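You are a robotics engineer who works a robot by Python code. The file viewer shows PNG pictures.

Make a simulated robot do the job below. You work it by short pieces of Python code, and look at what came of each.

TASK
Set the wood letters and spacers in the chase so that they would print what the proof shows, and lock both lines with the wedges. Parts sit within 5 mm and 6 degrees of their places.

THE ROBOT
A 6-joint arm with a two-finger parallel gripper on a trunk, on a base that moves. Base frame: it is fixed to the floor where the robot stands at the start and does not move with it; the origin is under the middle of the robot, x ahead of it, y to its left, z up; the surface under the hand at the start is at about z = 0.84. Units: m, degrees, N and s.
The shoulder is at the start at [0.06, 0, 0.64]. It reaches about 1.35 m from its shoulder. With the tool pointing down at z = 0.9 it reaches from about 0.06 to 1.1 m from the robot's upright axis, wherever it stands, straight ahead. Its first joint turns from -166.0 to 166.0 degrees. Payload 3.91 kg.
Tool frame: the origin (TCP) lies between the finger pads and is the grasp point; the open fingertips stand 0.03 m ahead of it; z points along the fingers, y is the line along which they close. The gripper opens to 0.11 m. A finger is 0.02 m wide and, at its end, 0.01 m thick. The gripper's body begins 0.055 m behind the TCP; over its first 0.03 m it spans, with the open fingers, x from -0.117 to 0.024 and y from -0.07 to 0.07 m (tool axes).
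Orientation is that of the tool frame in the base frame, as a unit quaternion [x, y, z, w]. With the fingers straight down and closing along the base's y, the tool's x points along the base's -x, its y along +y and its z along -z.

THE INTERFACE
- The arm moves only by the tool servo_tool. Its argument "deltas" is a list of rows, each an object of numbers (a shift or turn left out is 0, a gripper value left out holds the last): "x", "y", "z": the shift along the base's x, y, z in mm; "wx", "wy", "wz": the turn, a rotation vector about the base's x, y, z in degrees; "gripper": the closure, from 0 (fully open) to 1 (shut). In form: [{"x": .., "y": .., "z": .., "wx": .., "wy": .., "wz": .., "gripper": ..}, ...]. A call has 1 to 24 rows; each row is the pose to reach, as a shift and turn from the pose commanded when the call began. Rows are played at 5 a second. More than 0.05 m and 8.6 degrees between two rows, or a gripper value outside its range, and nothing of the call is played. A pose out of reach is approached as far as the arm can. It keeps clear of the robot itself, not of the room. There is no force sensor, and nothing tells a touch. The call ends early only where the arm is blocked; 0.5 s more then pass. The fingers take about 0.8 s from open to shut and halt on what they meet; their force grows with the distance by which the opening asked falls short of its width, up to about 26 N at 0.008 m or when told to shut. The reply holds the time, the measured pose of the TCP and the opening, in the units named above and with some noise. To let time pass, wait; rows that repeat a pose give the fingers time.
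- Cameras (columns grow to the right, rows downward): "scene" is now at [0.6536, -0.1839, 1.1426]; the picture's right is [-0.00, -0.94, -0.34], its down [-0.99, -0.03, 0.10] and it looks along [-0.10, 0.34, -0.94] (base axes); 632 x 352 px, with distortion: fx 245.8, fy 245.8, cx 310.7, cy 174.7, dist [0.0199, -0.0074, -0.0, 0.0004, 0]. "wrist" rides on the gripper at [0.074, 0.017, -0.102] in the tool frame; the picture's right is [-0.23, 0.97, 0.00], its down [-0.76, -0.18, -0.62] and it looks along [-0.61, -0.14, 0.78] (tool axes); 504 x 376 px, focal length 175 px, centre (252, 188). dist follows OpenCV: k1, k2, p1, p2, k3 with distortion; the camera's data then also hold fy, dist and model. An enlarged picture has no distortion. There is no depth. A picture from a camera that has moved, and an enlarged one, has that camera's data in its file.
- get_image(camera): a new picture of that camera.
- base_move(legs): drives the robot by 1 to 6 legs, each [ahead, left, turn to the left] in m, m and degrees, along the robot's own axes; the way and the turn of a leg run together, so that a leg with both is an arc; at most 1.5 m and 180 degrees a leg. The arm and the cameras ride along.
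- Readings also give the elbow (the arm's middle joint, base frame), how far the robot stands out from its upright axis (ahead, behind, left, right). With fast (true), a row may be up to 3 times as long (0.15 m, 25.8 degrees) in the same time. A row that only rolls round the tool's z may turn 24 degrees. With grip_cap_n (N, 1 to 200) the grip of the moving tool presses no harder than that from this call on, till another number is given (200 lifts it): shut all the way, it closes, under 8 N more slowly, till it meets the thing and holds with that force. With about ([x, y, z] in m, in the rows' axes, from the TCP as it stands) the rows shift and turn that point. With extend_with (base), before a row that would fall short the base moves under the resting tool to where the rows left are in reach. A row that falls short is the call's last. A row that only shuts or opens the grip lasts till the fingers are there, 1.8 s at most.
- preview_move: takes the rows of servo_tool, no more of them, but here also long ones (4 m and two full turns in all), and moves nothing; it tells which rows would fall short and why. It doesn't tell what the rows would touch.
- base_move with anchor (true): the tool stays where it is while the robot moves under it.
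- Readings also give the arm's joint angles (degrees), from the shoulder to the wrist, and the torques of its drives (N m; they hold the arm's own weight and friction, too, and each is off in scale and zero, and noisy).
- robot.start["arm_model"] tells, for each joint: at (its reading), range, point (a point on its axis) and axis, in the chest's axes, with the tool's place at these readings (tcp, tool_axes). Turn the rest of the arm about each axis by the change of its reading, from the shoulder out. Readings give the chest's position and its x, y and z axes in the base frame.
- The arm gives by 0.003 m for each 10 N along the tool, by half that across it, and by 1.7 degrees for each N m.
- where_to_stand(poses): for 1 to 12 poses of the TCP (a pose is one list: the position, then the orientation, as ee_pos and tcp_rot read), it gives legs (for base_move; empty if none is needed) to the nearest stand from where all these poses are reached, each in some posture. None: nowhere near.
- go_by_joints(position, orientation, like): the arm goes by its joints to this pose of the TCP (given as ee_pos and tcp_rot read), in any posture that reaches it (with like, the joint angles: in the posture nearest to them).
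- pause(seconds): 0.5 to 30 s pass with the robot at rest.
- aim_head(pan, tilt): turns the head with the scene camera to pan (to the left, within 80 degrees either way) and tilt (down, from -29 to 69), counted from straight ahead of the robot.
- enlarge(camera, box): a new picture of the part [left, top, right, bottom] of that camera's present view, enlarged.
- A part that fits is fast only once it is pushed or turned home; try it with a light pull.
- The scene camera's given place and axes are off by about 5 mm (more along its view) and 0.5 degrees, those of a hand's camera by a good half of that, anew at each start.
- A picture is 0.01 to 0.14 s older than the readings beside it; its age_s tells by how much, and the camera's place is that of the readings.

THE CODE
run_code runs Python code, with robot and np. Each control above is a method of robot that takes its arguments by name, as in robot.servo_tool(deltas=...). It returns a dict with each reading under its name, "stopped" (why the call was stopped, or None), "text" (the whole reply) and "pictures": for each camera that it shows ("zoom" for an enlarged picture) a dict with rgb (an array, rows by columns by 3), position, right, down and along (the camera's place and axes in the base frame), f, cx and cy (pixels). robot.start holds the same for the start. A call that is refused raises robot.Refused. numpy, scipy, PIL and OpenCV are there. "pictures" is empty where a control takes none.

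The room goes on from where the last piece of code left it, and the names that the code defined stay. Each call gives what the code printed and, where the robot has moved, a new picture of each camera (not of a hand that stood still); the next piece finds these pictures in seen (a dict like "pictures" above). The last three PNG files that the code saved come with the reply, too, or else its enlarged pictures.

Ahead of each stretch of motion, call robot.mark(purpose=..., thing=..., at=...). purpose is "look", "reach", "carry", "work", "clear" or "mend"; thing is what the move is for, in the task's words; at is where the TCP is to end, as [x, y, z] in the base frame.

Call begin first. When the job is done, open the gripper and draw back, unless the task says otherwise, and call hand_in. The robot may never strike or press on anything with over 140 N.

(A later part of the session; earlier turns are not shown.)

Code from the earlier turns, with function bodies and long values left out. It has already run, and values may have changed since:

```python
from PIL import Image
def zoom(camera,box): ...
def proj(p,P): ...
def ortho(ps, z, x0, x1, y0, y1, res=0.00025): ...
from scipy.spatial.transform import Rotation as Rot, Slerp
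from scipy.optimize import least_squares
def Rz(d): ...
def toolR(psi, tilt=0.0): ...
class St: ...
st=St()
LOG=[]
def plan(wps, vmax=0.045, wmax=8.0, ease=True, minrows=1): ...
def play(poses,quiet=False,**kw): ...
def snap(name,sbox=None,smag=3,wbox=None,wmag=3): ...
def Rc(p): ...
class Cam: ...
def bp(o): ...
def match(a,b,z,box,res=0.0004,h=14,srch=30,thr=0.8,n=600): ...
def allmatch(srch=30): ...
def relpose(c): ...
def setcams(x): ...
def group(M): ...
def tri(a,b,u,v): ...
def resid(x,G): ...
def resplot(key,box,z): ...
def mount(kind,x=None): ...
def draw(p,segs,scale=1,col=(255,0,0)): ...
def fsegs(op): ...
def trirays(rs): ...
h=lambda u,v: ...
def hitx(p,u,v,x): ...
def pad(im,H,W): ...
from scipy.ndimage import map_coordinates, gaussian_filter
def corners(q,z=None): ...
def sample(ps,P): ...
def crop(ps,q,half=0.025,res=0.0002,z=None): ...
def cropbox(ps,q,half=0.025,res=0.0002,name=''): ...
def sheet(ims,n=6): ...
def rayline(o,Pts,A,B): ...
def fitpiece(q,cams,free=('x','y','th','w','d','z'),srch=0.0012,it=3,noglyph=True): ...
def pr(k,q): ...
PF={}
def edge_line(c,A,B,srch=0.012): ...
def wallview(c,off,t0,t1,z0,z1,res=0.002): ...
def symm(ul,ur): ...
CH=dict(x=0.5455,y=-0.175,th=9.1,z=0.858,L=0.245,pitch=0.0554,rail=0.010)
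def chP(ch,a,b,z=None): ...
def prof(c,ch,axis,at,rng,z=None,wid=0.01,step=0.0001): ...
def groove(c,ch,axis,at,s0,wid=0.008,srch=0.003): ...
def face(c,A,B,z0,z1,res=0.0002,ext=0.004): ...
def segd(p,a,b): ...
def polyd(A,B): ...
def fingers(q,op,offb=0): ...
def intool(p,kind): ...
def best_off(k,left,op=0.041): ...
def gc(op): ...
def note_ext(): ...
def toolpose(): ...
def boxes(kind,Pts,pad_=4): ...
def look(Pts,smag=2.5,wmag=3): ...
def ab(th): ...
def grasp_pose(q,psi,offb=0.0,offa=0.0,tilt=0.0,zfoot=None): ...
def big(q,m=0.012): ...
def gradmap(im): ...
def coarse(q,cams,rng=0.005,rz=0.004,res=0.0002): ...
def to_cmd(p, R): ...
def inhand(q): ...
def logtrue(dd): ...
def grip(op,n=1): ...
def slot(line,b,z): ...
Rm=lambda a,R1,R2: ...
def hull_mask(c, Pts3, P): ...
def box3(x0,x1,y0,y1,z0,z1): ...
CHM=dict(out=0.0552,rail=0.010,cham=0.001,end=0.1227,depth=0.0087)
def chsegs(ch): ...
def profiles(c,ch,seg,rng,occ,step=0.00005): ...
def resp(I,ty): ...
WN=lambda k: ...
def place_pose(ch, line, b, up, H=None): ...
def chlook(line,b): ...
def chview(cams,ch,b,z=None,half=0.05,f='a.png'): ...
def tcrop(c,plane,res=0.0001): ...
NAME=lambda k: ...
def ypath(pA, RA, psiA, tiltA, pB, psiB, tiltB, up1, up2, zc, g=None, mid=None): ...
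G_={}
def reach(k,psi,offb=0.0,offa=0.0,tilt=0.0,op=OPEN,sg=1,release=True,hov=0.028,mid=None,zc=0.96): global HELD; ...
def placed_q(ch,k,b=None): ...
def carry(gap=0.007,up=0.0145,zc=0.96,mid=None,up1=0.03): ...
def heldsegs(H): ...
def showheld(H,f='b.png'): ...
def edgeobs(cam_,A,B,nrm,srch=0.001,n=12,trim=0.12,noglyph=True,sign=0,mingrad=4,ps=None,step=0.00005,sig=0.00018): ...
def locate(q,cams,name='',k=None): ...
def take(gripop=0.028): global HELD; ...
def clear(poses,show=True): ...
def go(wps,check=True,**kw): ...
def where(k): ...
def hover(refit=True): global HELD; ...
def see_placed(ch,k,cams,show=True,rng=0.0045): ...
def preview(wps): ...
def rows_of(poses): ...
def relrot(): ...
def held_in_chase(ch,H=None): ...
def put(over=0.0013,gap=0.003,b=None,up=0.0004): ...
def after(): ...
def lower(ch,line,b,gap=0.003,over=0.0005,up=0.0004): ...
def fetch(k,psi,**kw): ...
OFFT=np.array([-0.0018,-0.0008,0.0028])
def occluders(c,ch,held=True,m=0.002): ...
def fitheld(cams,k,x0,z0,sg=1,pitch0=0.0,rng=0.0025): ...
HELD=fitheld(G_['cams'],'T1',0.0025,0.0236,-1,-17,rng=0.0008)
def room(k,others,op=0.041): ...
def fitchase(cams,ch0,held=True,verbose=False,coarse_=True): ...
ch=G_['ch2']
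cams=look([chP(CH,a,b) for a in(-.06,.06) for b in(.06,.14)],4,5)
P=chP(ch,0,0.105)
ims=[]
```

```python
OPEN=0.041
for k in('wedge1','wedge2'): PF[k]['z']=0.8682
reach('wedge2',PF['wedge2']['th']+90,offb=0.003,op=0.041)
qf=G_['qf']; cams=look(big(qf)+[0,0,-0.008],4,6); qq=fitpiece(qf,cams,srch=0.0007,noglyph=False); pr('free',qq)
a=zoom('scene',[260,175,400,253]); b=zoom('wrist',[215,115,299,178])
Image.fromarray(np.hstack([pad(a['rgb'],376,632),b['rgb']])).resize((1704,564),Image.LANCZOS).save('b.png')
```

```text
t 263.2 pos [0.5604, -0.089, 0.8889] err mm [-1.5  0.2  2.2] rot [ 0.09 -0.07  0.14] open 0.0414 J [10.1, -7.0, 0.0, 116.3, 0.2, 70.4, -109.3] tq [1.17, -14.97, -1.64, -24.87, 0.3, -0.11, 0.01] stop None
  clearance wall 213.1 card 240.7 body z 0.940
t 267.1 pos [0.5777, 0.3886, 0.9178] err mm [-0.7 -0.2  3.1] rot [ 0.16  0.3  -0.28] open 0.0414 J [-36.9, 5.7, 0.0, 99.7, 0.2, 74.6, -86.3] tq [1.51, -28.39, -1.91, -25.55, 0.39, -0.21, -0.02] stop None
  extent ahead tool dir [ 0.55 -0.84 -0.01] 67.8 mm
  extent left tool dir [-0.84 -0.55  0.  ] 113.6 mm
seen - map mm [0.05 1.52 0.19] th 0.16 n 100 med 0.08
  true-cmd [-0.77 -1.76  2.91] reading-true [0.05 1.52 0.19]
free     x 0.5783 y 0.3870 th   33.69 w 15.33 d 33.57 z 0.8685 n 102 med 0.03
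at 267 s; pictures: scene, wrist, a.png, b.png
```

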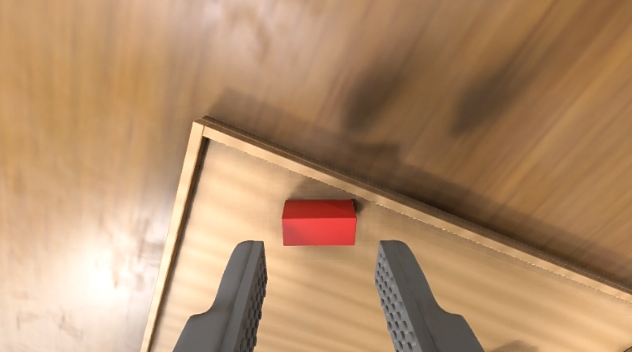

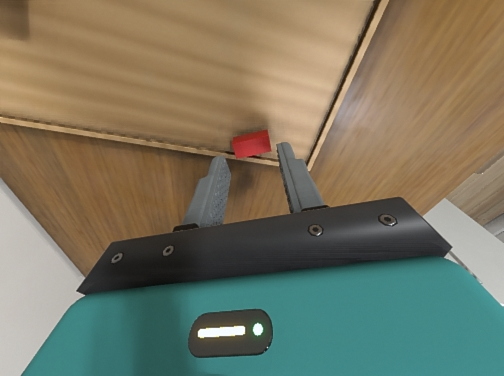

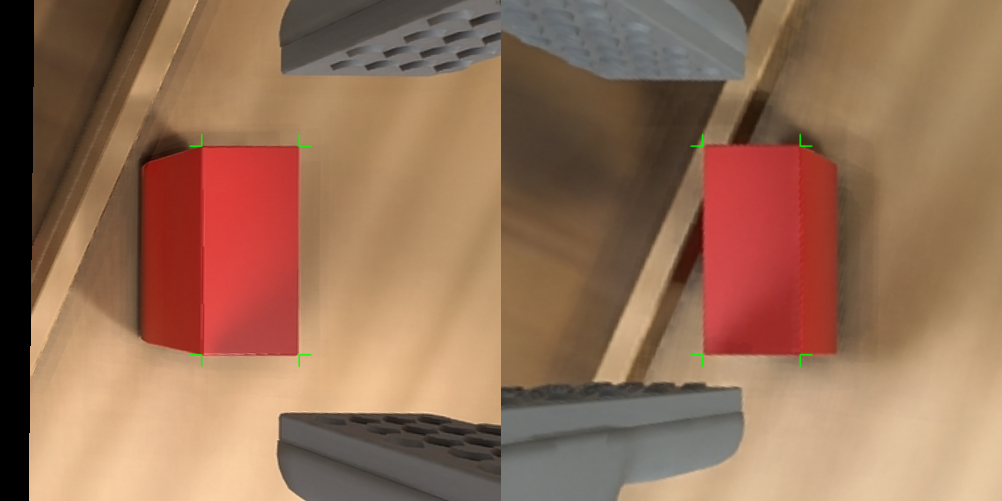

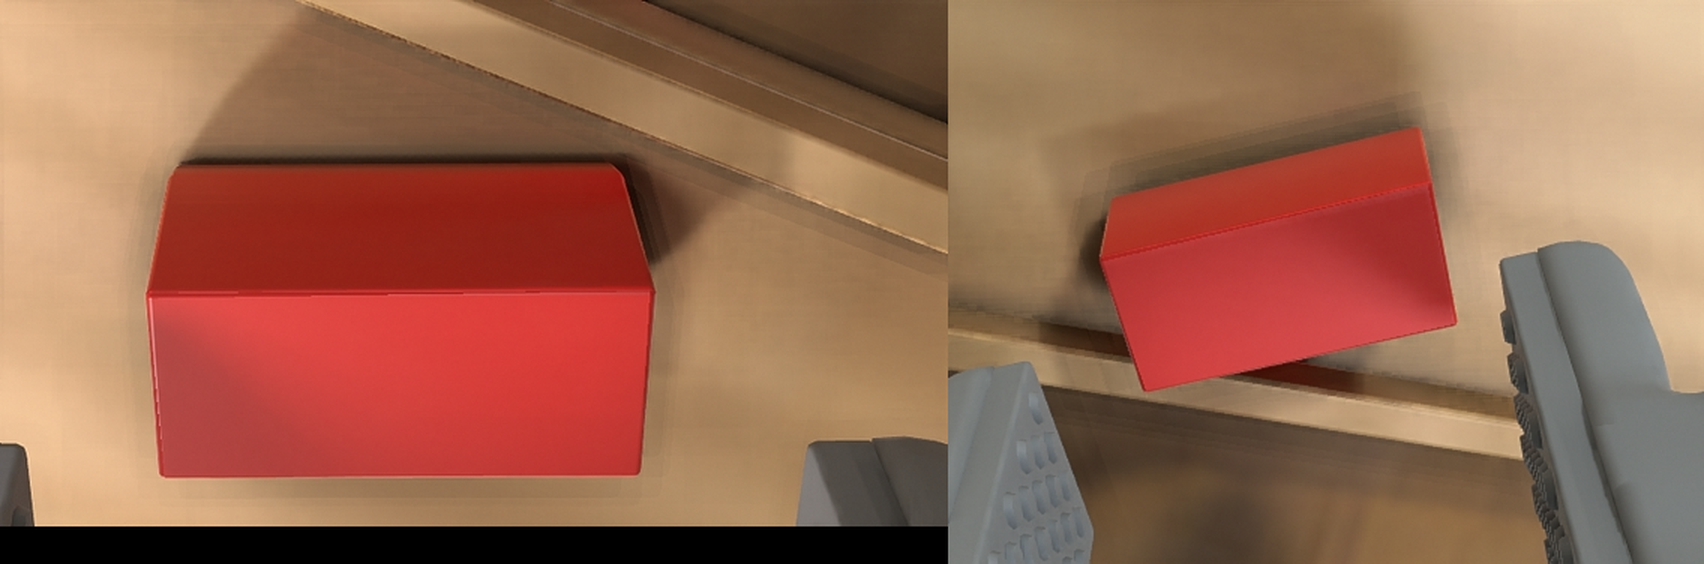

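```python
def fitwedge(cams,H):
    q=PF[H['k']]; w=0.0078; Rp=Rot.from_euler('y',H['pitch'],degrees=True); v=np.array([H['x'],H['z']])*1e3
    def edge(v,s): o=np.array([v[0],0,v[1]])*1e-3; return [o+Rp.apply([s*w,yy,0.0]) for yy in(-.012,.012)]
    obs=[]
    for c in cams:
        p,R=c.tool; s_=1 if c.kind=='scene' else -1; A,B=[p+R.apply(e) for e in edge(v,s_)]; nn=np.cross(B-A,(A+B)/2-c.p); nn/=np.linalg.norm(nn)
        if (p+R.apply([v[0]*1e-3,0,v[1]*1e-3])-A)@nn<0: nn=-nn
        s=np.arange(-.004,.004,0.00004); I=sample(c.cur(),A+np.linspace(0,1,30)[:,None,None]*(B-A)+s[None,:,None]*nn).mean(0)
        red=(I[:,0]-I[:,1])/(I.sum(1)+20); g=gaussian_filter(red,3,order=1,mode='nearest'); obs.append((c,s_,A+np.linspace(0,1,5)[:,None]*(B-A)+s[g.argmax()]*nn))
    v=least_squares(lambda u:np.hstack([rayline(c.p,Pn,*[c.tool[0]+c.tool[1].apply(e) for e in edge(u,s_)])*1e3 for c,s_,Pn in obs]),v).x
    print('wedge top x %.2f z %.2f (expected %.2f %.2f)'%(v[0],v[1],H['x']*1e3,H['z']*1e3)); return dict(H,x=v[0]*1e-3,z=v[1]*1e-3)
_fitheld=fitheld
def fitheld(cams,k,x0,z0,sg=1,pitch0=0.0,rng=0.0025):
    if k[:3]=='wed': return fitwedge(cams,dict(k=k,x=x0,z=z0,pitch=pitch0,sg=sg))
    return _fitheld(cams,k,x0,z0,sg,pitch0,rng)
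for k in('wedge1','wedge2'): PF[k]['h']=0.0203
take(); carry(gap=0.0005,up=0.028); showheld(HELD)
```

```text
t 269.0 pos [0.5774, 0.3908, 0.8885] err mm [0.  1.  1.9] rot [-0.21 -0.15 -0.16] open 0.033 J [-37.3, 6.2, 0.0, 102.0, -0.6, 71.6, -86.3] tq [0.69, -28.2, -1.92, -25.63, 0.17, -0.05, 0.05] stop None
  clearance wall 214.4 card 275.1 body z 0.939
t 273.0 pos [0.501, -0.0661, 0.9156] err mm [0.6 0.  1.4] rot [ 0.06  0.25 -0.02] open 0.033 J [8.5, -13.6, 0.0, 119.4, 0.0, 74.4, -107.6] tq [0.81, -9.11, -1.8, -25.34, 0.42, 0.08, 0.07] stop None
  extent ahead tool dir [ 0.16 -0.99 -0.  ] 62.3 mm
chase seen-map a,b,z [ 1.18 -0.67 -0.6 ] th -0.12 n 51 12 []
wedge top x 2.63 z 21.72 (expected 3.00 21.30)
foot a -27.59 b 113.42 up 27.57  yaw 0.10 lean -0.24 0.10; tips over rail 30.89 (3.31 when down)
  N1: a -0.59 b-nominal -0.47 th 0.40 n 50 med 0.06
at 273 s; pictures: scene, wrist, a.png, b.png
```

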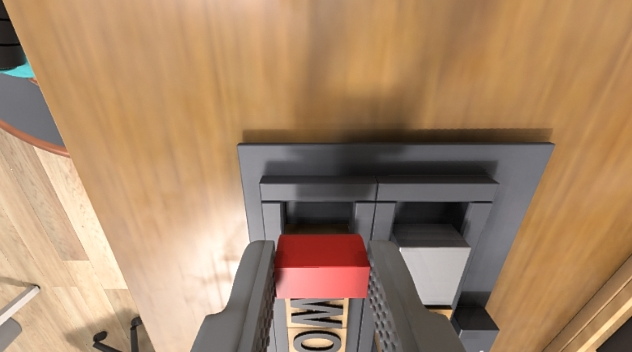

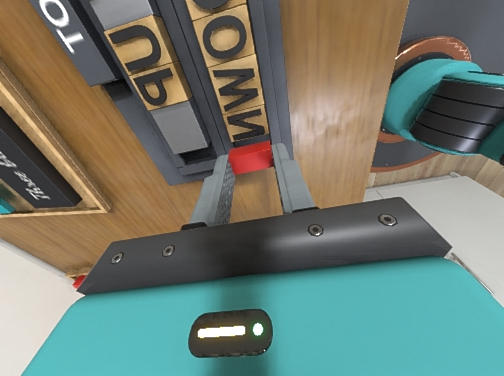

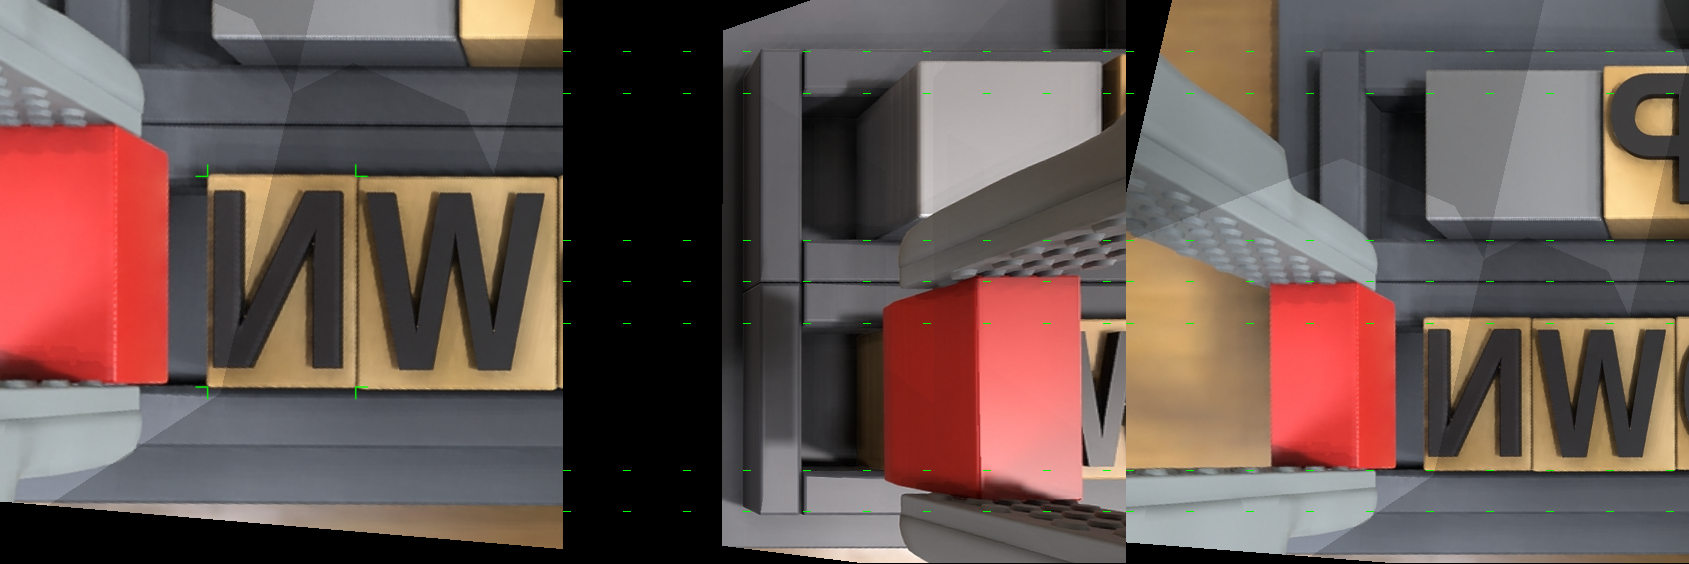

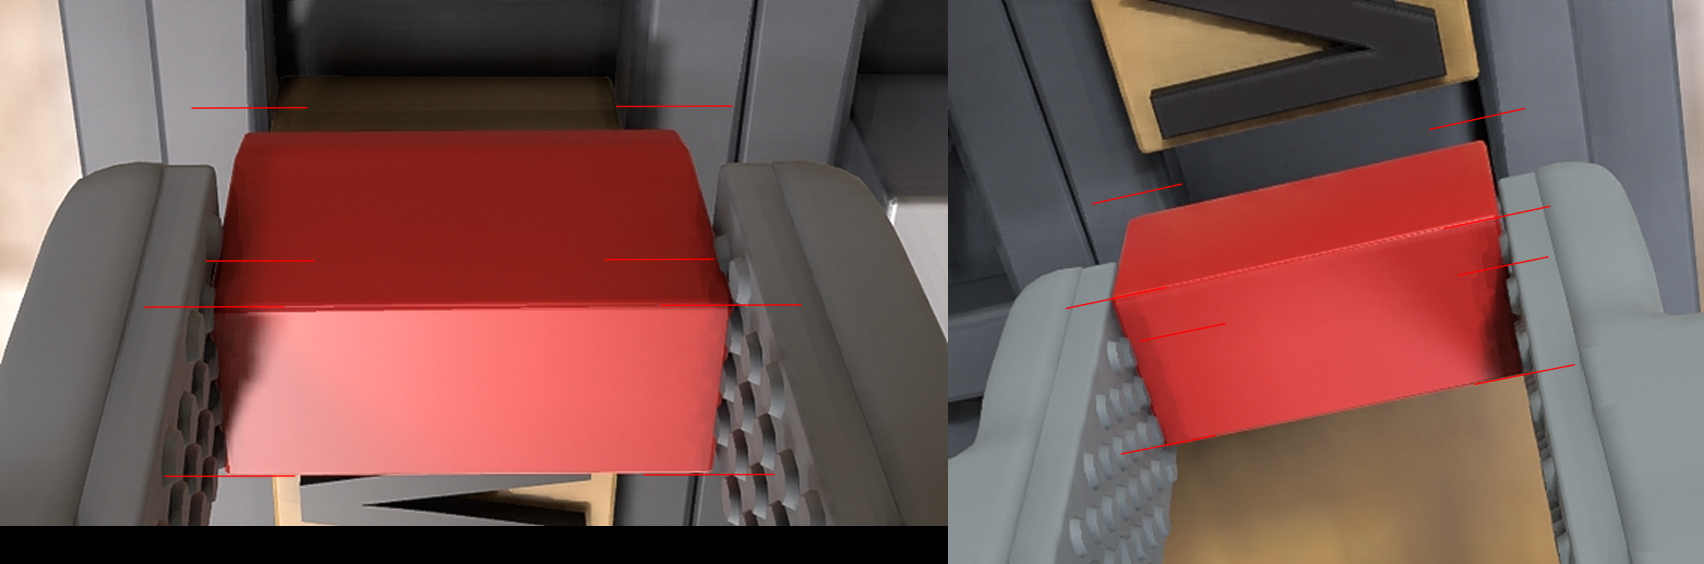

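```python
robot.mark(purpose='work',thing='wedge',at=place_pose(CH,2,0.1138,0)[0].round(4).tolist())
print(put(over=0,gap=0,b=0.1138,up=-0.0007))
```

```text
t 274.4 pos [0.5012, -0.0651, 0.8878] err mm [1.  0.6 1.9] rot [0.31 0.19 0.09] open 0.033 J [8.5, -13.2, 0.0, 122.0, 0.2, 71.0, -107.7] tq [1.44, -9.43, -1.94, -25.13, 0.34, -0.11, -0.02] stop None
chase seen-map a,b,z [ 1.18  1.15 -0.16] th -0.01 n 34 7 []
foot a -28.18 b 113.33 up -0.08  yaw 0.11 lean 0.10 0.24; tips over rail 3.22 (3.29 when down)
  N1: a -0.56 b-nominal -1.28 th 0.16 n 50 med 0.07
  gap to the part before 1.31
True
at 274 s; pictures: scene, wrist, b.png
```

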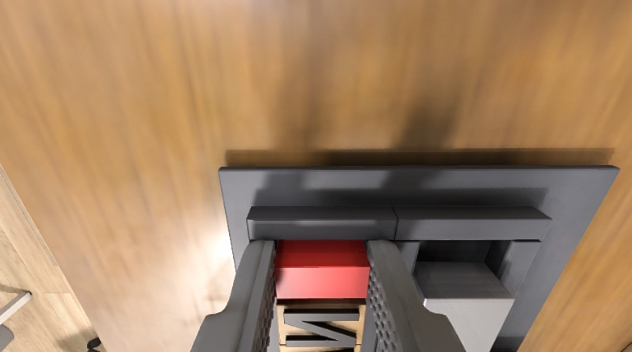

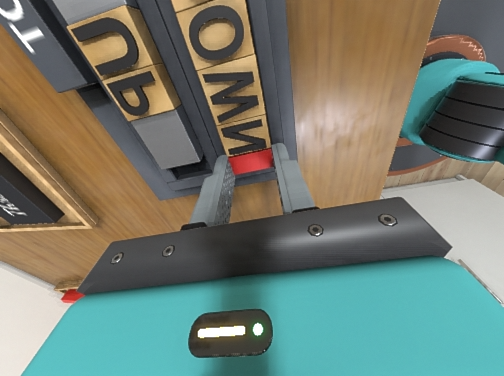

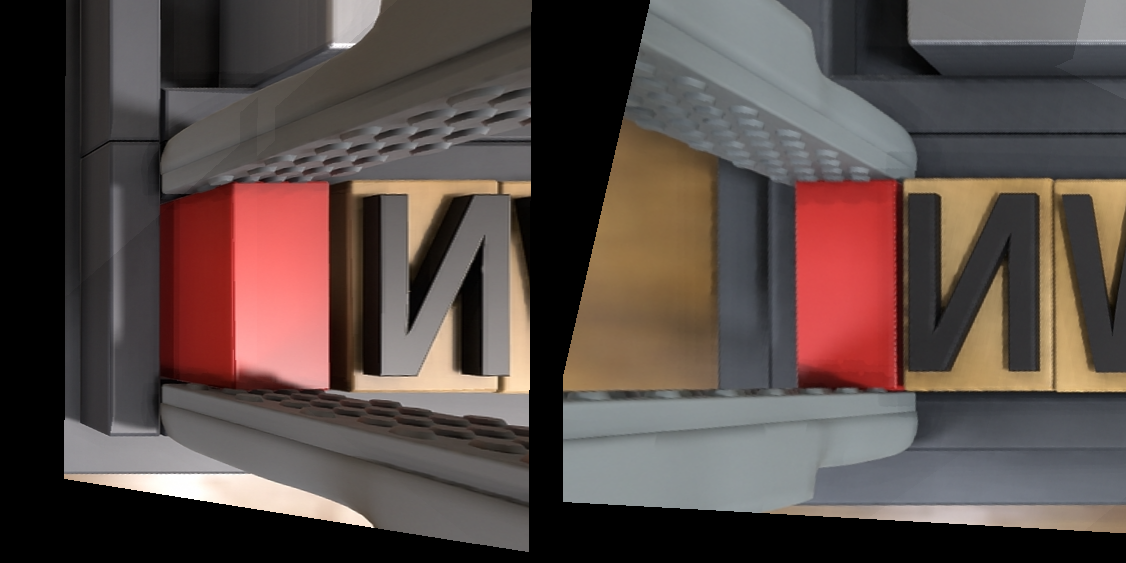

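```python
def wedge_state():
    global HELD
    p,R=toolpose(); ln,bn,prev=where(HELD['k'])
    cams=look([chP(CH,aa,bb) for aa in(-.06,.06) for bb in(.03,.14)]+list(p+R.apply(box3(-.02,.02,-.02,.02,.018,.042))),2.5,4)
    ch=fitchase(cams,G_['ch2']); HELD=fitwedge(cams,HELD); r=held_in_chase(ch); see_placed(ch,prev,[cams[1] if HELD['sg']>0 else cams[0]])
    P=chP(ch,(0.5 if ln==1 else -0.5)*CHM['out'],bn); qq=dict(x=P[0],y=P[1],th=ch['th'],z=ch['z']+0.0116)
    Image.fromarray(np.hstack([crop(c.cur(),qq,0.045,0.00016) for c in cams])).save('b.png'); return r
pdown=st.p.copy()
play([(pdown+[0,0,-0.002],st.R,st.g),(pdown+[0,0,-0.004],st.R,st.g)]); wedge_state()
```

```text
t 275.1 pos [0.4998, -0.0642, 0.8886] err mm [-0.4  1.5  6.7] rot [0.06 0.25 0.09] open 0.033 J [8.5, -13.2, 0.0, 122.1, 0.1, 70.9, -107.6] tq [2.68, -4.83, -1.73, -19.97, -0.79, 0.15, -0.03] stop None
chase seen-map a,b,z [-1.29  0.12  0.87] th -0.01 n 34 10 []
wedge top x 2.61 z 21.40 (expected 2.63 21.72)
foot a -28.22 b 114.17 up 0.19  yaw 0.12 lean 0.00 0.00; tips over rail 3.19 (3.00 when down)
  N1: a -0.54 b-nominal -1.17 th 0.05 n 51 med 0.06
at 275 s; pictures: scene, wrist, b.png
```

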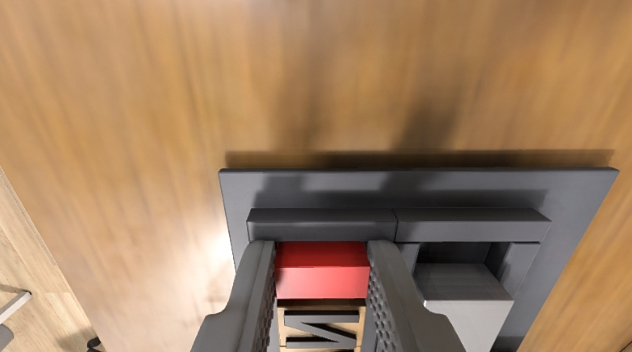

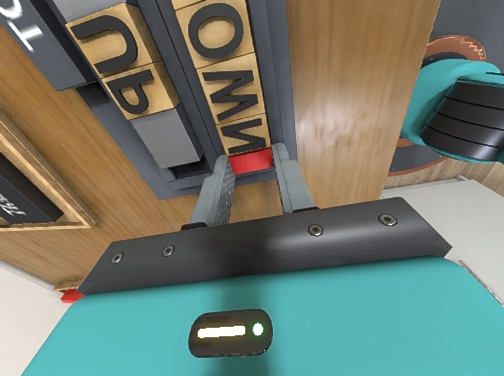

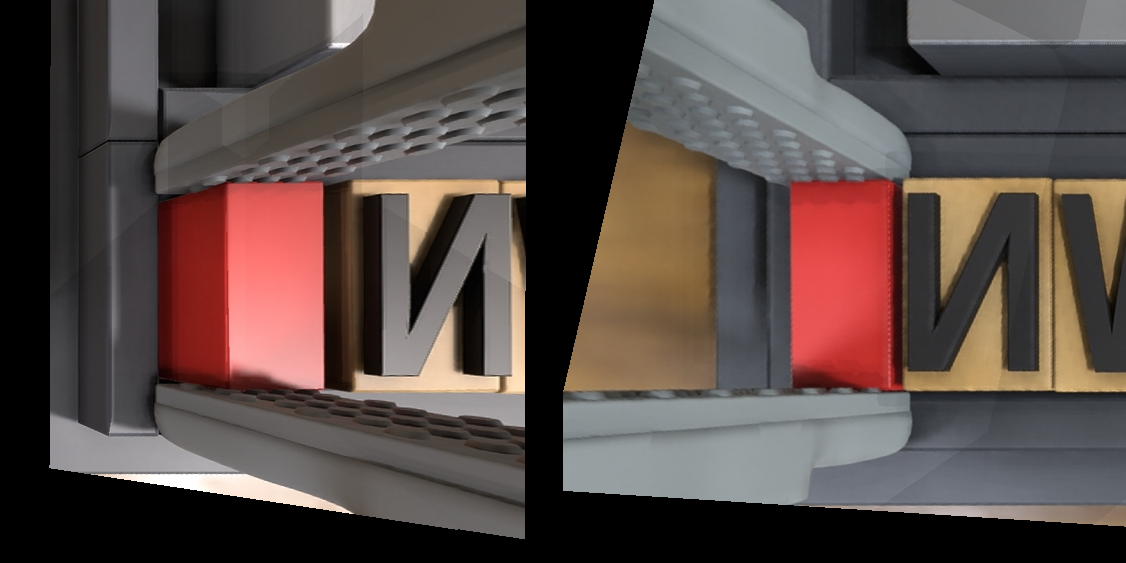

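```python
play([(pdown+[0,0,-0.0005],st.R,st.g),(pdown+[0,0,0.0025],st.R,st.g)]); wedge_state()
```

```text
t 275.8 pos [0.4999, -0.064, 0.8886] err mm [-0.3  1.7  0.2] rot [0.15 0.17 0.09] open 0.033 J [8.4, -13.2, 0.0, 122.1, 0.1, 71.0, -107.5] tq [1.58, -12.7, -1.61, -30.59, -0.3, -0.12, 0.05] stop None
chase seen-map a,b,z [-1.7   1.15  2.43] th -0.01 n 37 10 []
wedge top x 2.57 z 21.37 (expected 2.61 21.40)
foot a -27.62 b 113.41 up -1.34  yaw 0.12 lean 0.09 0.07; tips over rail 1.62 (2.96 when down)
  N1: a -0.18 b-nominal -2.80 th 0.08 n 50 med 0.07
at 276 s; pictures: scene, wrist, b.png
```

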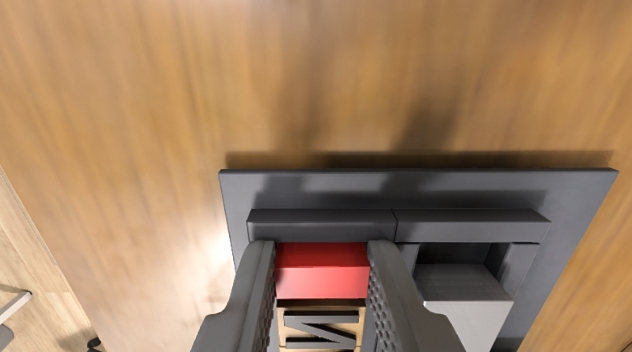

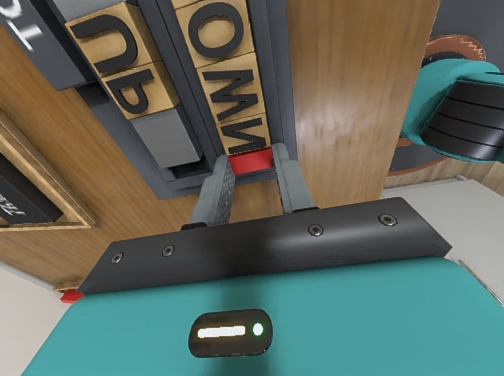

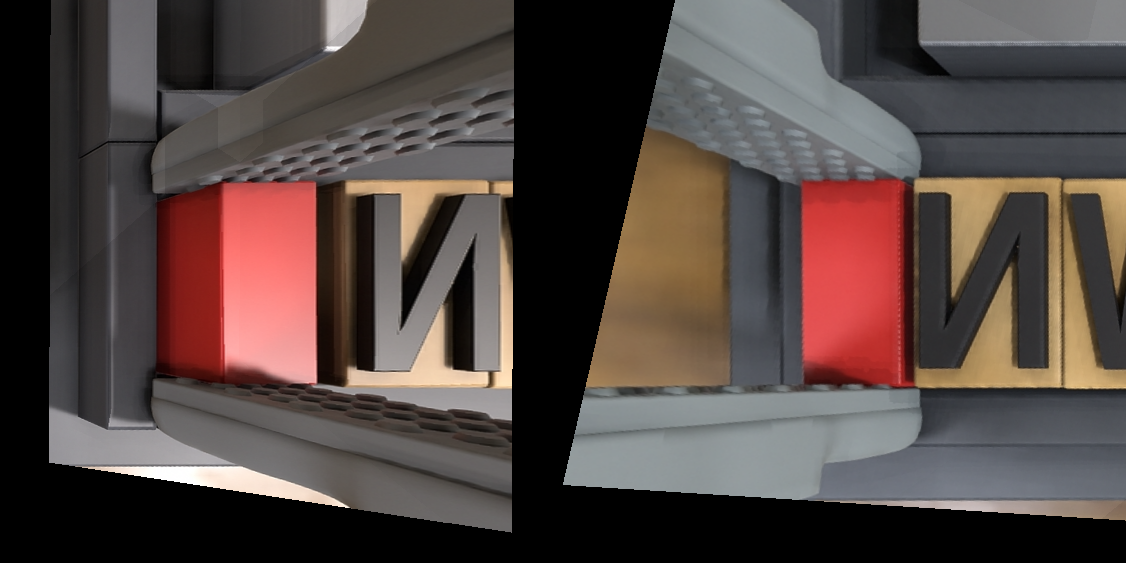

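```python
psw=PF['wedge1']['th']-90
pg,Rg=grasp_pose(PF['wedge1'],psw,0.003,-0.023,10)
W=ypath(st.p.copy(),st.R,st.psi,st.tilt,pg+[0,0,.028]-OFFT,psw,10,0.025,0.015,0.96,gc(0.087)); clear(plan(W))
if preview(W): reach('wedge1',psw,offb=0.003,offa=-0.023,tilt=10,op=0.087,sg=-1)
```

```text
clearance wall 9.1 card 269.6 body z 0.934
  preview: every row is in reach
t 276.5 pos [0.4997, -0.0644, 0.8905] err mm [-0.5  1.3  2.1] rot [0.15 0.17 0.09] open 0.041 J [8.4, -13.3, 0.0, 121.8, 0.1, 71.3, -107.6] tq [1.56, -8.68, -1.55, -25.78, 0.34, 0.04, -0.01] stop None
  clearance wall 9.1 card 269.6 body z 0.934
t 280.1 pos [0.6651, 0.0723, 0.964] err mm [ 0.1 -0.3  4. ] rot [-0.19  0.04 -0.1 ] open 0.0865 J [-6.5, 2.9, 0.0, 98.1, 1.2, 83.8, 14.7] tq [1.23, -24.74, -1.86, -26.18, 0.06, -0.13, -0.01] stop None
t 284.1 pos [0.8189, 0.204, 0.9168] err mm [-1.3  1.2  1.5] rot [ 0.2  -0.    0.08] open 0.0865 J [-12.7, 16.9, 0.0, 85.2, 9.1, 72.5, 119.5] tq [0.67, -40.02, -1.82, -26.05, 0.22, -0.05, 0.07] stop None
  extent ahead tool dir [0.32 0.94 0.06] 60.9 mm
seen - map mm [ 1.6   2.04 -1.39] th -0.72 n 100 med 0.11
  true-cmd [-2.86 -0.81  2.86] reading-true [ 1.6   2.04 -1.39]
at 284 s; pictures: scene, wrist, a.png
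```

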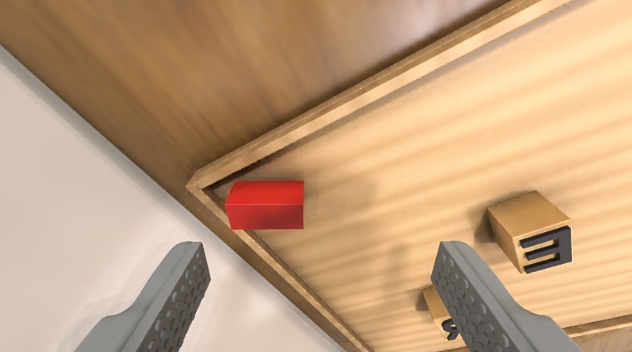

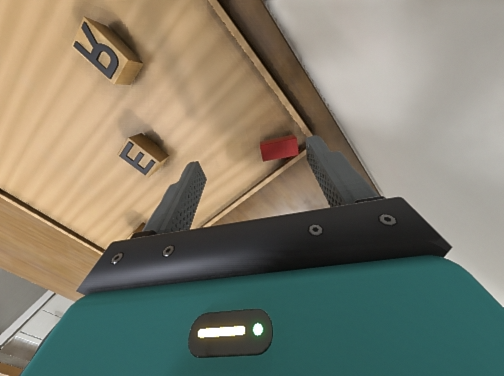

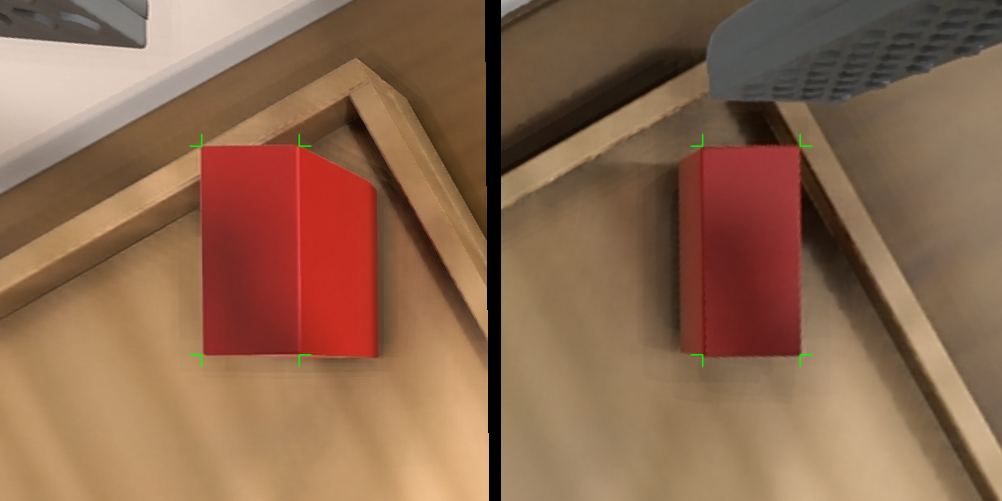

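```python
take(); p,R=toolpose(); cams=look(list(p+R.apply(box3(-.026,.026,-.02,.02,.018,.045))),2.5,4)
HELD=fitwedge(cams,HELD); showheld(HELD)
```

```text
t 286.5 pos [0.8205, 0.2045, 0.8894] err mm [-0.8  1.4  2.1] rot [ 0.06 -0.19 -0.13] open 0.0331 J [-12.9, 17.4, 0.0, 87.5, 8.8, 69.5, 120.2] tq [1.41, -39.23, -1.74, -25.2, 0.31, -0.13, 0.02] stop None
wedge top x -2.02 z 22.49 (expected -1.63 21.98)
at 286 s; pictures: scene, wrist, b.png
```

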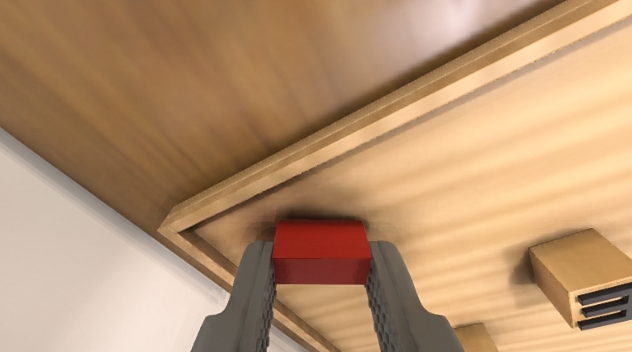

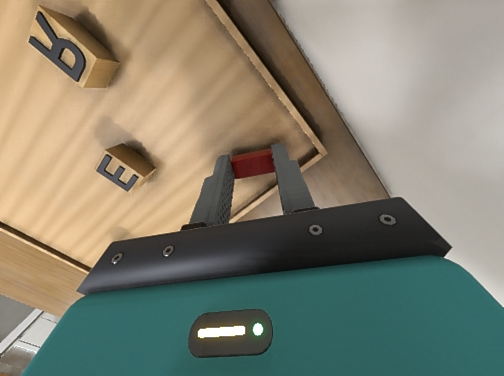

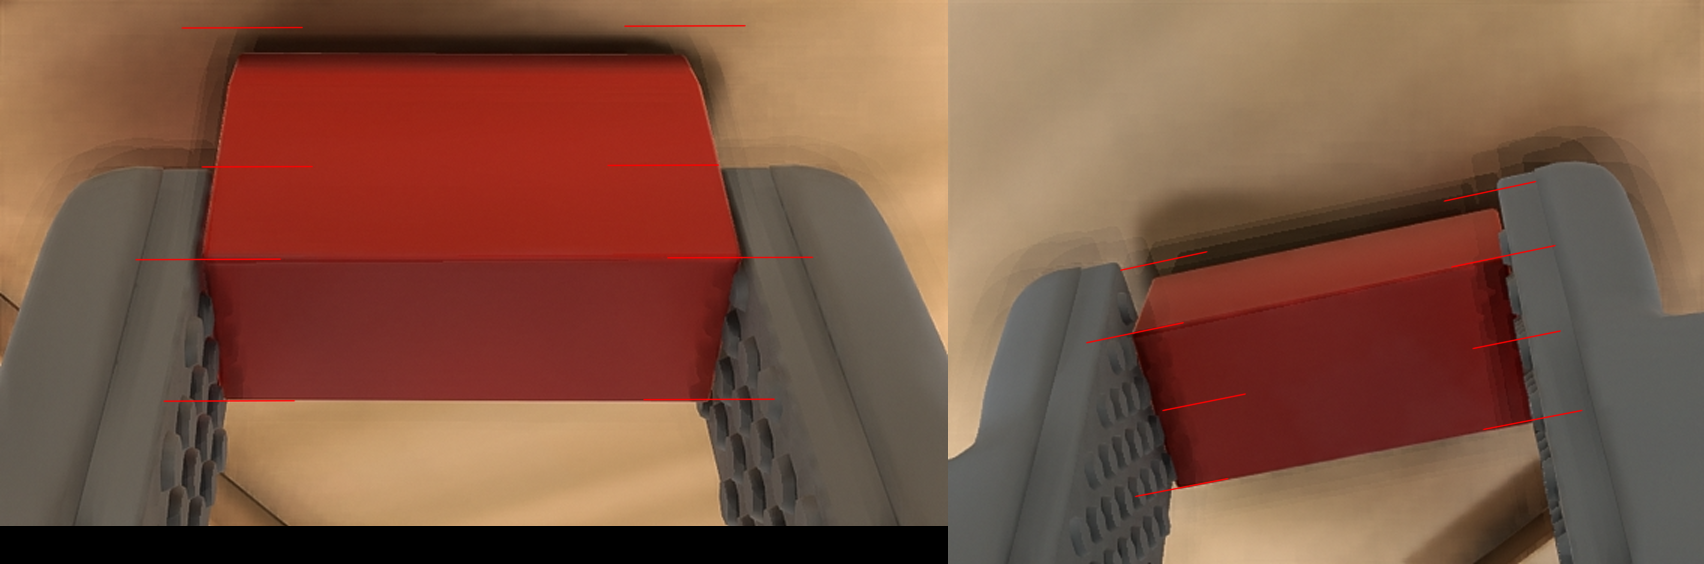

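```python
OFFC=np.array([-0.0015,0.001,0.0022])
carry(gap=0.0005,up=0.028); showheld(HELD)
```

```text
clearance wall 7.1 card 217.1 body z 0.920
t 289.8 pos [0.5558, -0.0621, 0.9182] err mm [-0.2 -0.   3. ] rot [-0.08  0.19 -0.12] open 0.0331 J [11.0, -7.3, 0.0, 113.9, 9.6, 77.0, 67.6] tq [0.67, -15.42, -1.77, -25.33, 0.46, -0.1, 0.04] stop None
  extent ahead tool dir [-0.15  0.99 -0.03] 64.5 mm
chase seen-map a,b,z [1.69 0.23 1.16] th -0.18 n 42 10 [('N1', -1.33, 1.4, -0.76, 73)]
wedge top x -2.06 z 22.46 (expected -2.02 22.49)
foot a 26.55 b 112.35 up 27.66  yaw 0.06 lean -0.20 -0.05; tips over rail 30.46 (2.81 when down)
  wide2: a 0.51 b-nominal -0.83 th 0.41 n 51 med 0.09
at 290 s; pictures: scene, wrist, a.png, b.png
```

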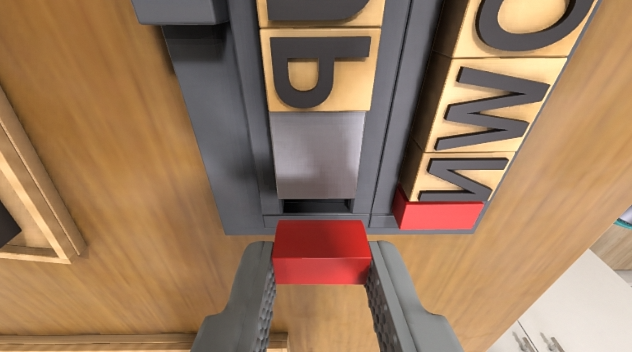

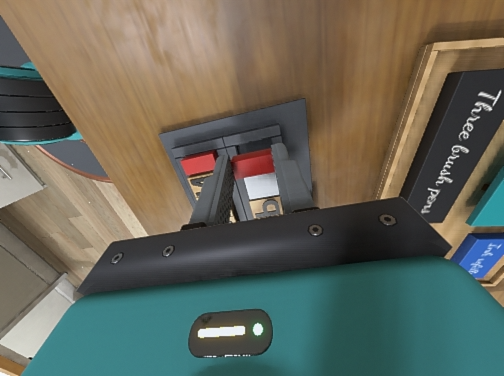

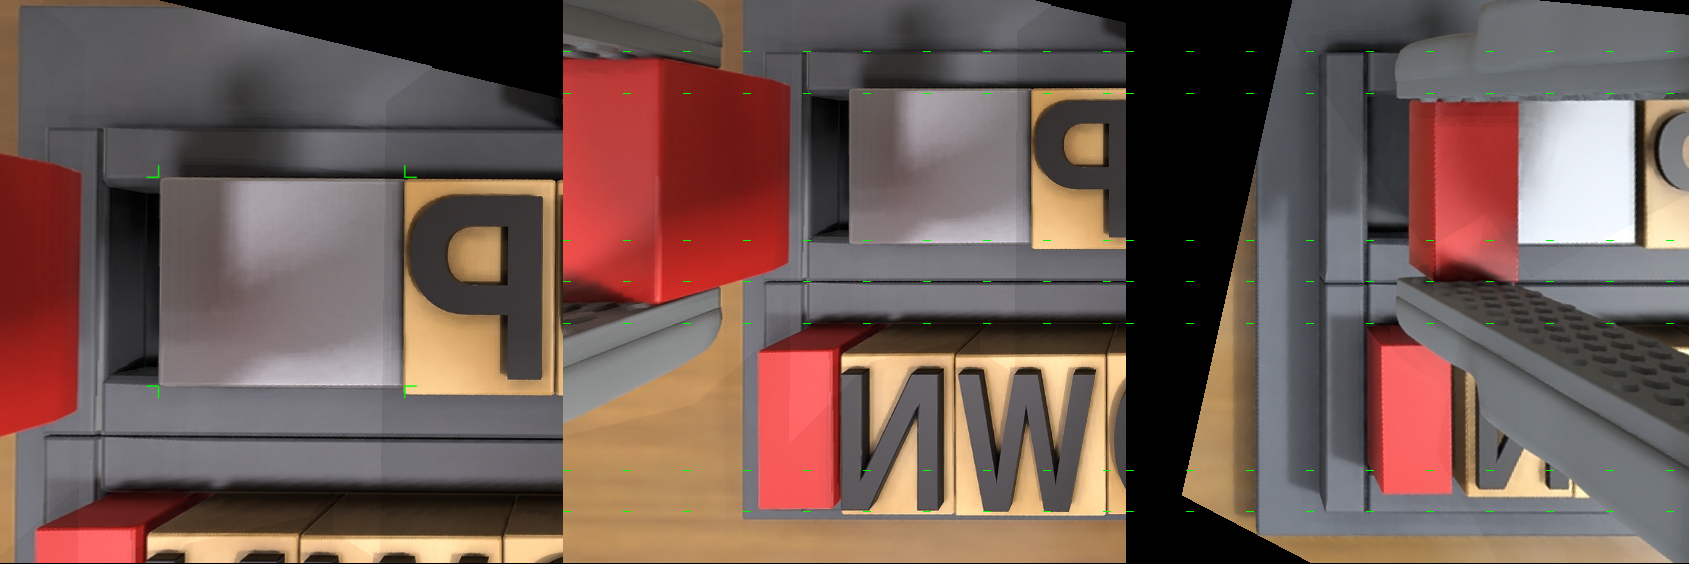

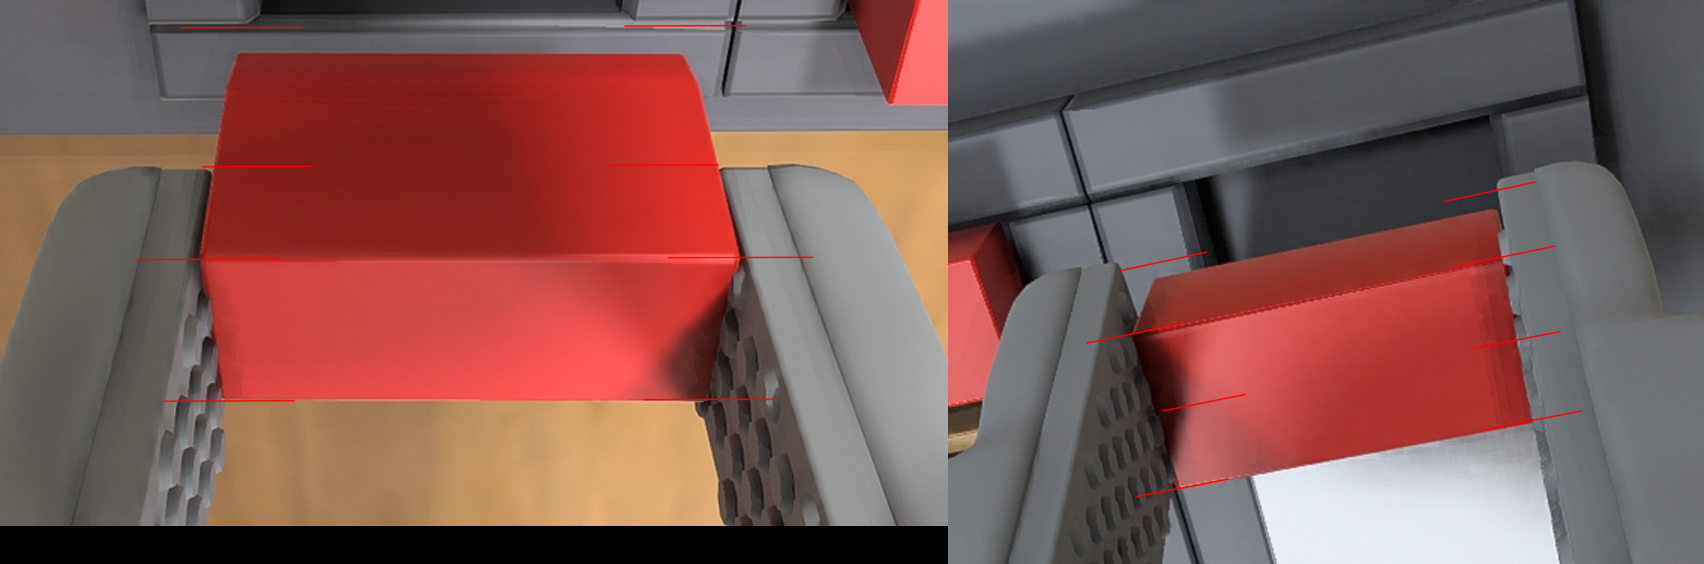

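```python
robot.mark(purpose='work',thing='wedge',at=place_pose(CH,1,0.1134,0)[0].round(4).tolist())
print(put(over=0,gap=0,b=0.1134,up=-0.0007))
```

```text
t 291.2 pos [0.557, -0.0612, 0.8894] err mm [ 0.3 -0.3  2.6] rot [ 0.04 -0.1  -0.11] open 0.0331 J [10.9, -6.8, 0.0, 116.5, 10.0, 73.6, 67.0] tq [1.3, -15.36, -1.77, -25.42, 0.31, -0.07, 0.02] stop None
chase seen-map a,b,z [ 0.49  1.11 -1.12] th -0.01 n 21 7 []
foot a 27.73 b 112.04 up -0.01  yaw 0.03 lean 0.30 0.07; tips over rail 2.78 (2.79 when down)
  wide2: a 0.75 b-nominal -1.77 th -0.06 n 51 med 0.06
  gap to the part before 0.51
True
at 291 s; pictures: scene, wrist, b.png
```

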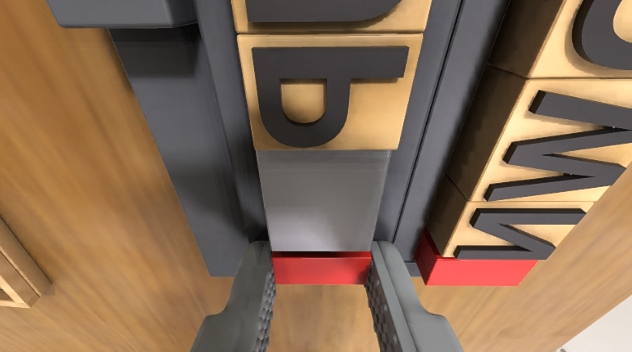

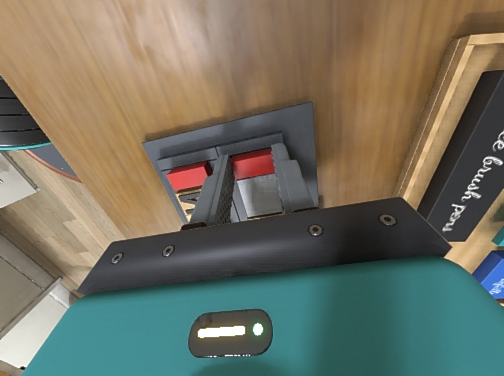

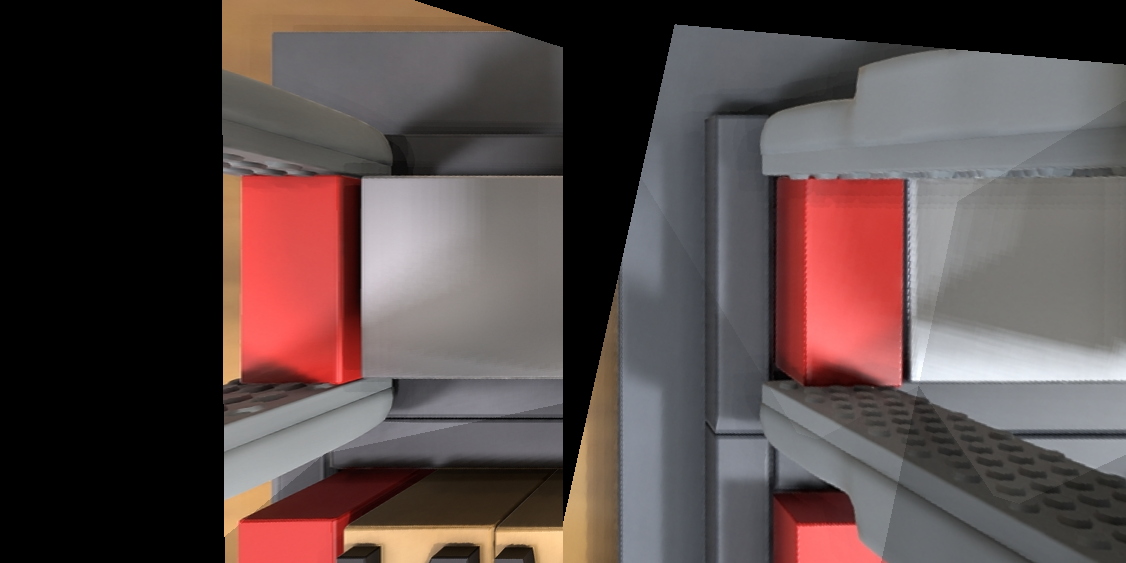

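```python
pdown=st.p.copy()
print(pdown, st.g)
robot.mark(purpose='work', thing='wedge', at=[float(v) for v in (pdown+[0,0,-0.004])])
r=play([(pdown+[0,0,-0.002],st.R,st.g),(pdown+[0,0,-0.004],st.R,st.g)])
try:
    print(r['text'])
except Exception as e:
    print(type(r), r, e)
```

```text
[ 0.55670743 -0.06092685  0.88684039] 0.7454545454545454
t 291.7 pos [0.5563, -0.0593, 0.8892] err mm [-0.4  1.6  6.4] rot [-0.13 -0.12 -0.03] open 0.0331 J [10.8, -6.7, 0.0, 116.5, 9.9, 73.5, 67.1] tq [2.61, -11.04, -2.01, -20.48, -0.95, -0.28, -0.03] stop None
clock: 291.7
ee_pos: [0.5563, -0.0593, 0.8892]
tcp_rot: [0.647, 0.758, 0.058, -0.064]
opening: 0.0331
joint angles: [10.8, -6.7, 0.0, 116.5, 9.9, 73.5, 67.1]
joint torques: [2.61, -11.04, -2.01, -20.48, -0.95, -0.28, -0.03]
elbow: [0.0382, 0.0043, 1.234]
joints allow a turn about the tool's z of: [100.0, -240.0]
robot x, y, heading: [0.0022, -0.0008, 0.1]
stands out: [0.619, 0.305, 0.305, 0.305]
chest position: [0.0618, -0.0003, 0.639]
chest axes: [[1.0, 0.0002, -0.002], [-0.0002, 1.0, -0.0001], [0.002, 0.0001, 1.0]]
head pan, tilt: [0.0, 25.0]
at 292 s; pictures: scene, wrist
```

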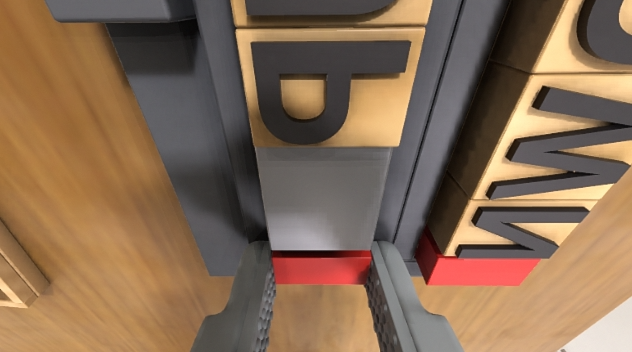

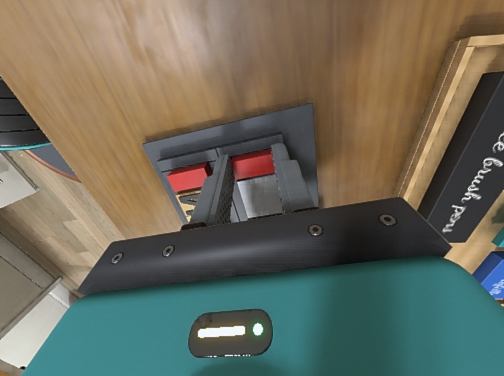

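```python
robot.mark(purpose='work', thing='wedge', at=[float(v) for v in (pdown+[0,0,0.0025])])
r=play([(pdown+[0,0,-0.0005],st.R,st.g),(pdown+[0,0,0.0025],st.R,st.g)])
```

```text
t 292.3 pos [0.5564, -0.0593, 0.8892] err mm [-0.3  1.6 -0.1] rot [-0.15  0.04 -0.02] open 0.0331 J [10.7, -6.8, 0.0, 116.5, 9.8, 73.6, 67.1] tq [1.93, -18.46, -1.89, -28.98, 0.59, -0.07, 0.07] stop None
at 292 s; pictures: scene, wrist
```

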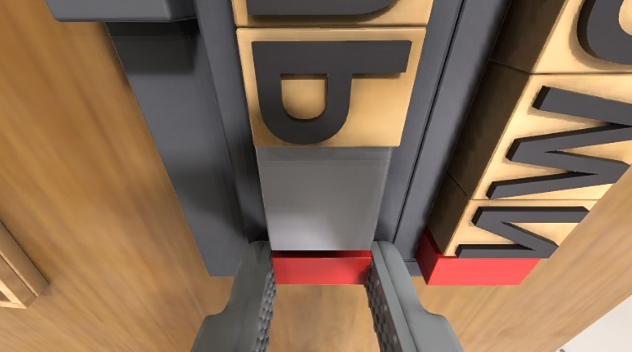

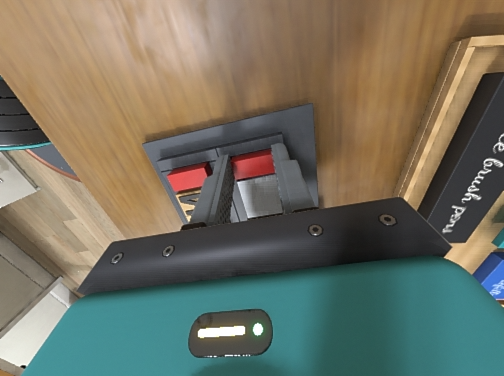

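```python
for L in LOG[-22:]:
    print(L[0].round(4), ((np.array(L[2])-L[0])*1000).round(1), L[4], L[6][:4])
```

```text
[0.7816 0.2203 0.9154] [1.2 1.4 2.2] 0.0413 [1.3, -38.05, -2.02, -25.98]
[0.7815 0.2194 0.8865] [-0.7  0.7  2.9] 0.0413 [1.07, -38.78, -1.81, -25.79]
[0.7815 0.2194 0.8865] [-0.4  0.7  3.1] 0.0334 [0.27, -37.69, -1.8, -24.31]
[ 0.5588 -0.0816  0.9004] [-1.  -0.6  3.9] 0.0334 [0.91, -14.92, -1.95, -25.5]
[ 0.5619 -0.0892  0.8867] [-1.4  0.6  2.2] 0.0334 [0.78, -15.06, -1.72, -25.91]
[ 0.5619 -0.0892  0.8867] [-1.5  0.2  2.2] 0.0414 [1.17, -14.97, -1.64, -24.87]
[0.5784 0.3888 0.9147] [-0.7 -0.2  3.1] 0.0414 [1.51, -28.39, -1.91, -25.55]
[0.5774 0.3898 0.8866] [-0.9  0.8  2.9] 0.0414 [1.45, -27.37, -1.75, -25.8]
[0.5774 0.3898 0.8866] [0.  1.  1.9] 0.033 [0.69, -28.2, -1.92, -25.63]
[ 0.5004 -0.0661  0.9142] [0.6 0.  1.4] 0.033 [0.81, -9.11, -1.8, -25.34]
[ 0.5002 -0.0657  0.8859] [1.  0.6 1.9] 0.033 [1.44, -9.43, -1.94, -25.13]
[ 0.5002 -0.0657  0.8819] [-0.4  1.5  6.7] 0.033 [2.68, -4.83, -1.73, -19.97]
[ 0.5002 -0.0657  0.8884] [-0.3  1.7  0.2] 0.033 [1.58, -12.7, -1.61, -30.59]
[ 0.5002 -0.0657  0.8884] [-0.5  1.3  2.1] 0.041 [1.56, -8.68, -1.55, -25.78]
[0.665  0.0726 0.96  ] [ 0.1 -0.3  4. ] 0.0865 [1.23, -24.74, -1.86, -26.18]
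[0.8202 0.2028 0.9153] [-1.3  1.2  1.5] 0.0865 [0.67, -40.02, -1.82, -26.05]
[0.8213 0.2031 0.8873] [-0.1  1.3  1.7] 0.0865 [1.4, -39.95, -1.63, -25.6]
[0.8213 0.2031 0.8873] [-0.8  1.4  2.1] 0.0331 [1.41, -39.23, -1.74, -25.2]
[ 0.556  -0.0621  0.9152] [-0.2 -0.   3. ] 0.0331 [0.67, -15.42, -1.77, -25.33]
[ 0.5567 -0.0609  0.8868] [ 0.3 -0.3  2.6] 0.0331 [1.3, -15.36, -1.77, -25.42]
[ 0.5567 -0.0609  0.8828] [-0.4  1.6  6.4] 0.0331 [2.61, -11.04, -2.01, -20.48]
[ 0.5567 -0.0609  0.8893] [-0.3  1.6 -0.1] 0.0331 [1.93, -18.46, -1.89, -28.98]
at 292 s; pictures: none, as the robot has not moved
```

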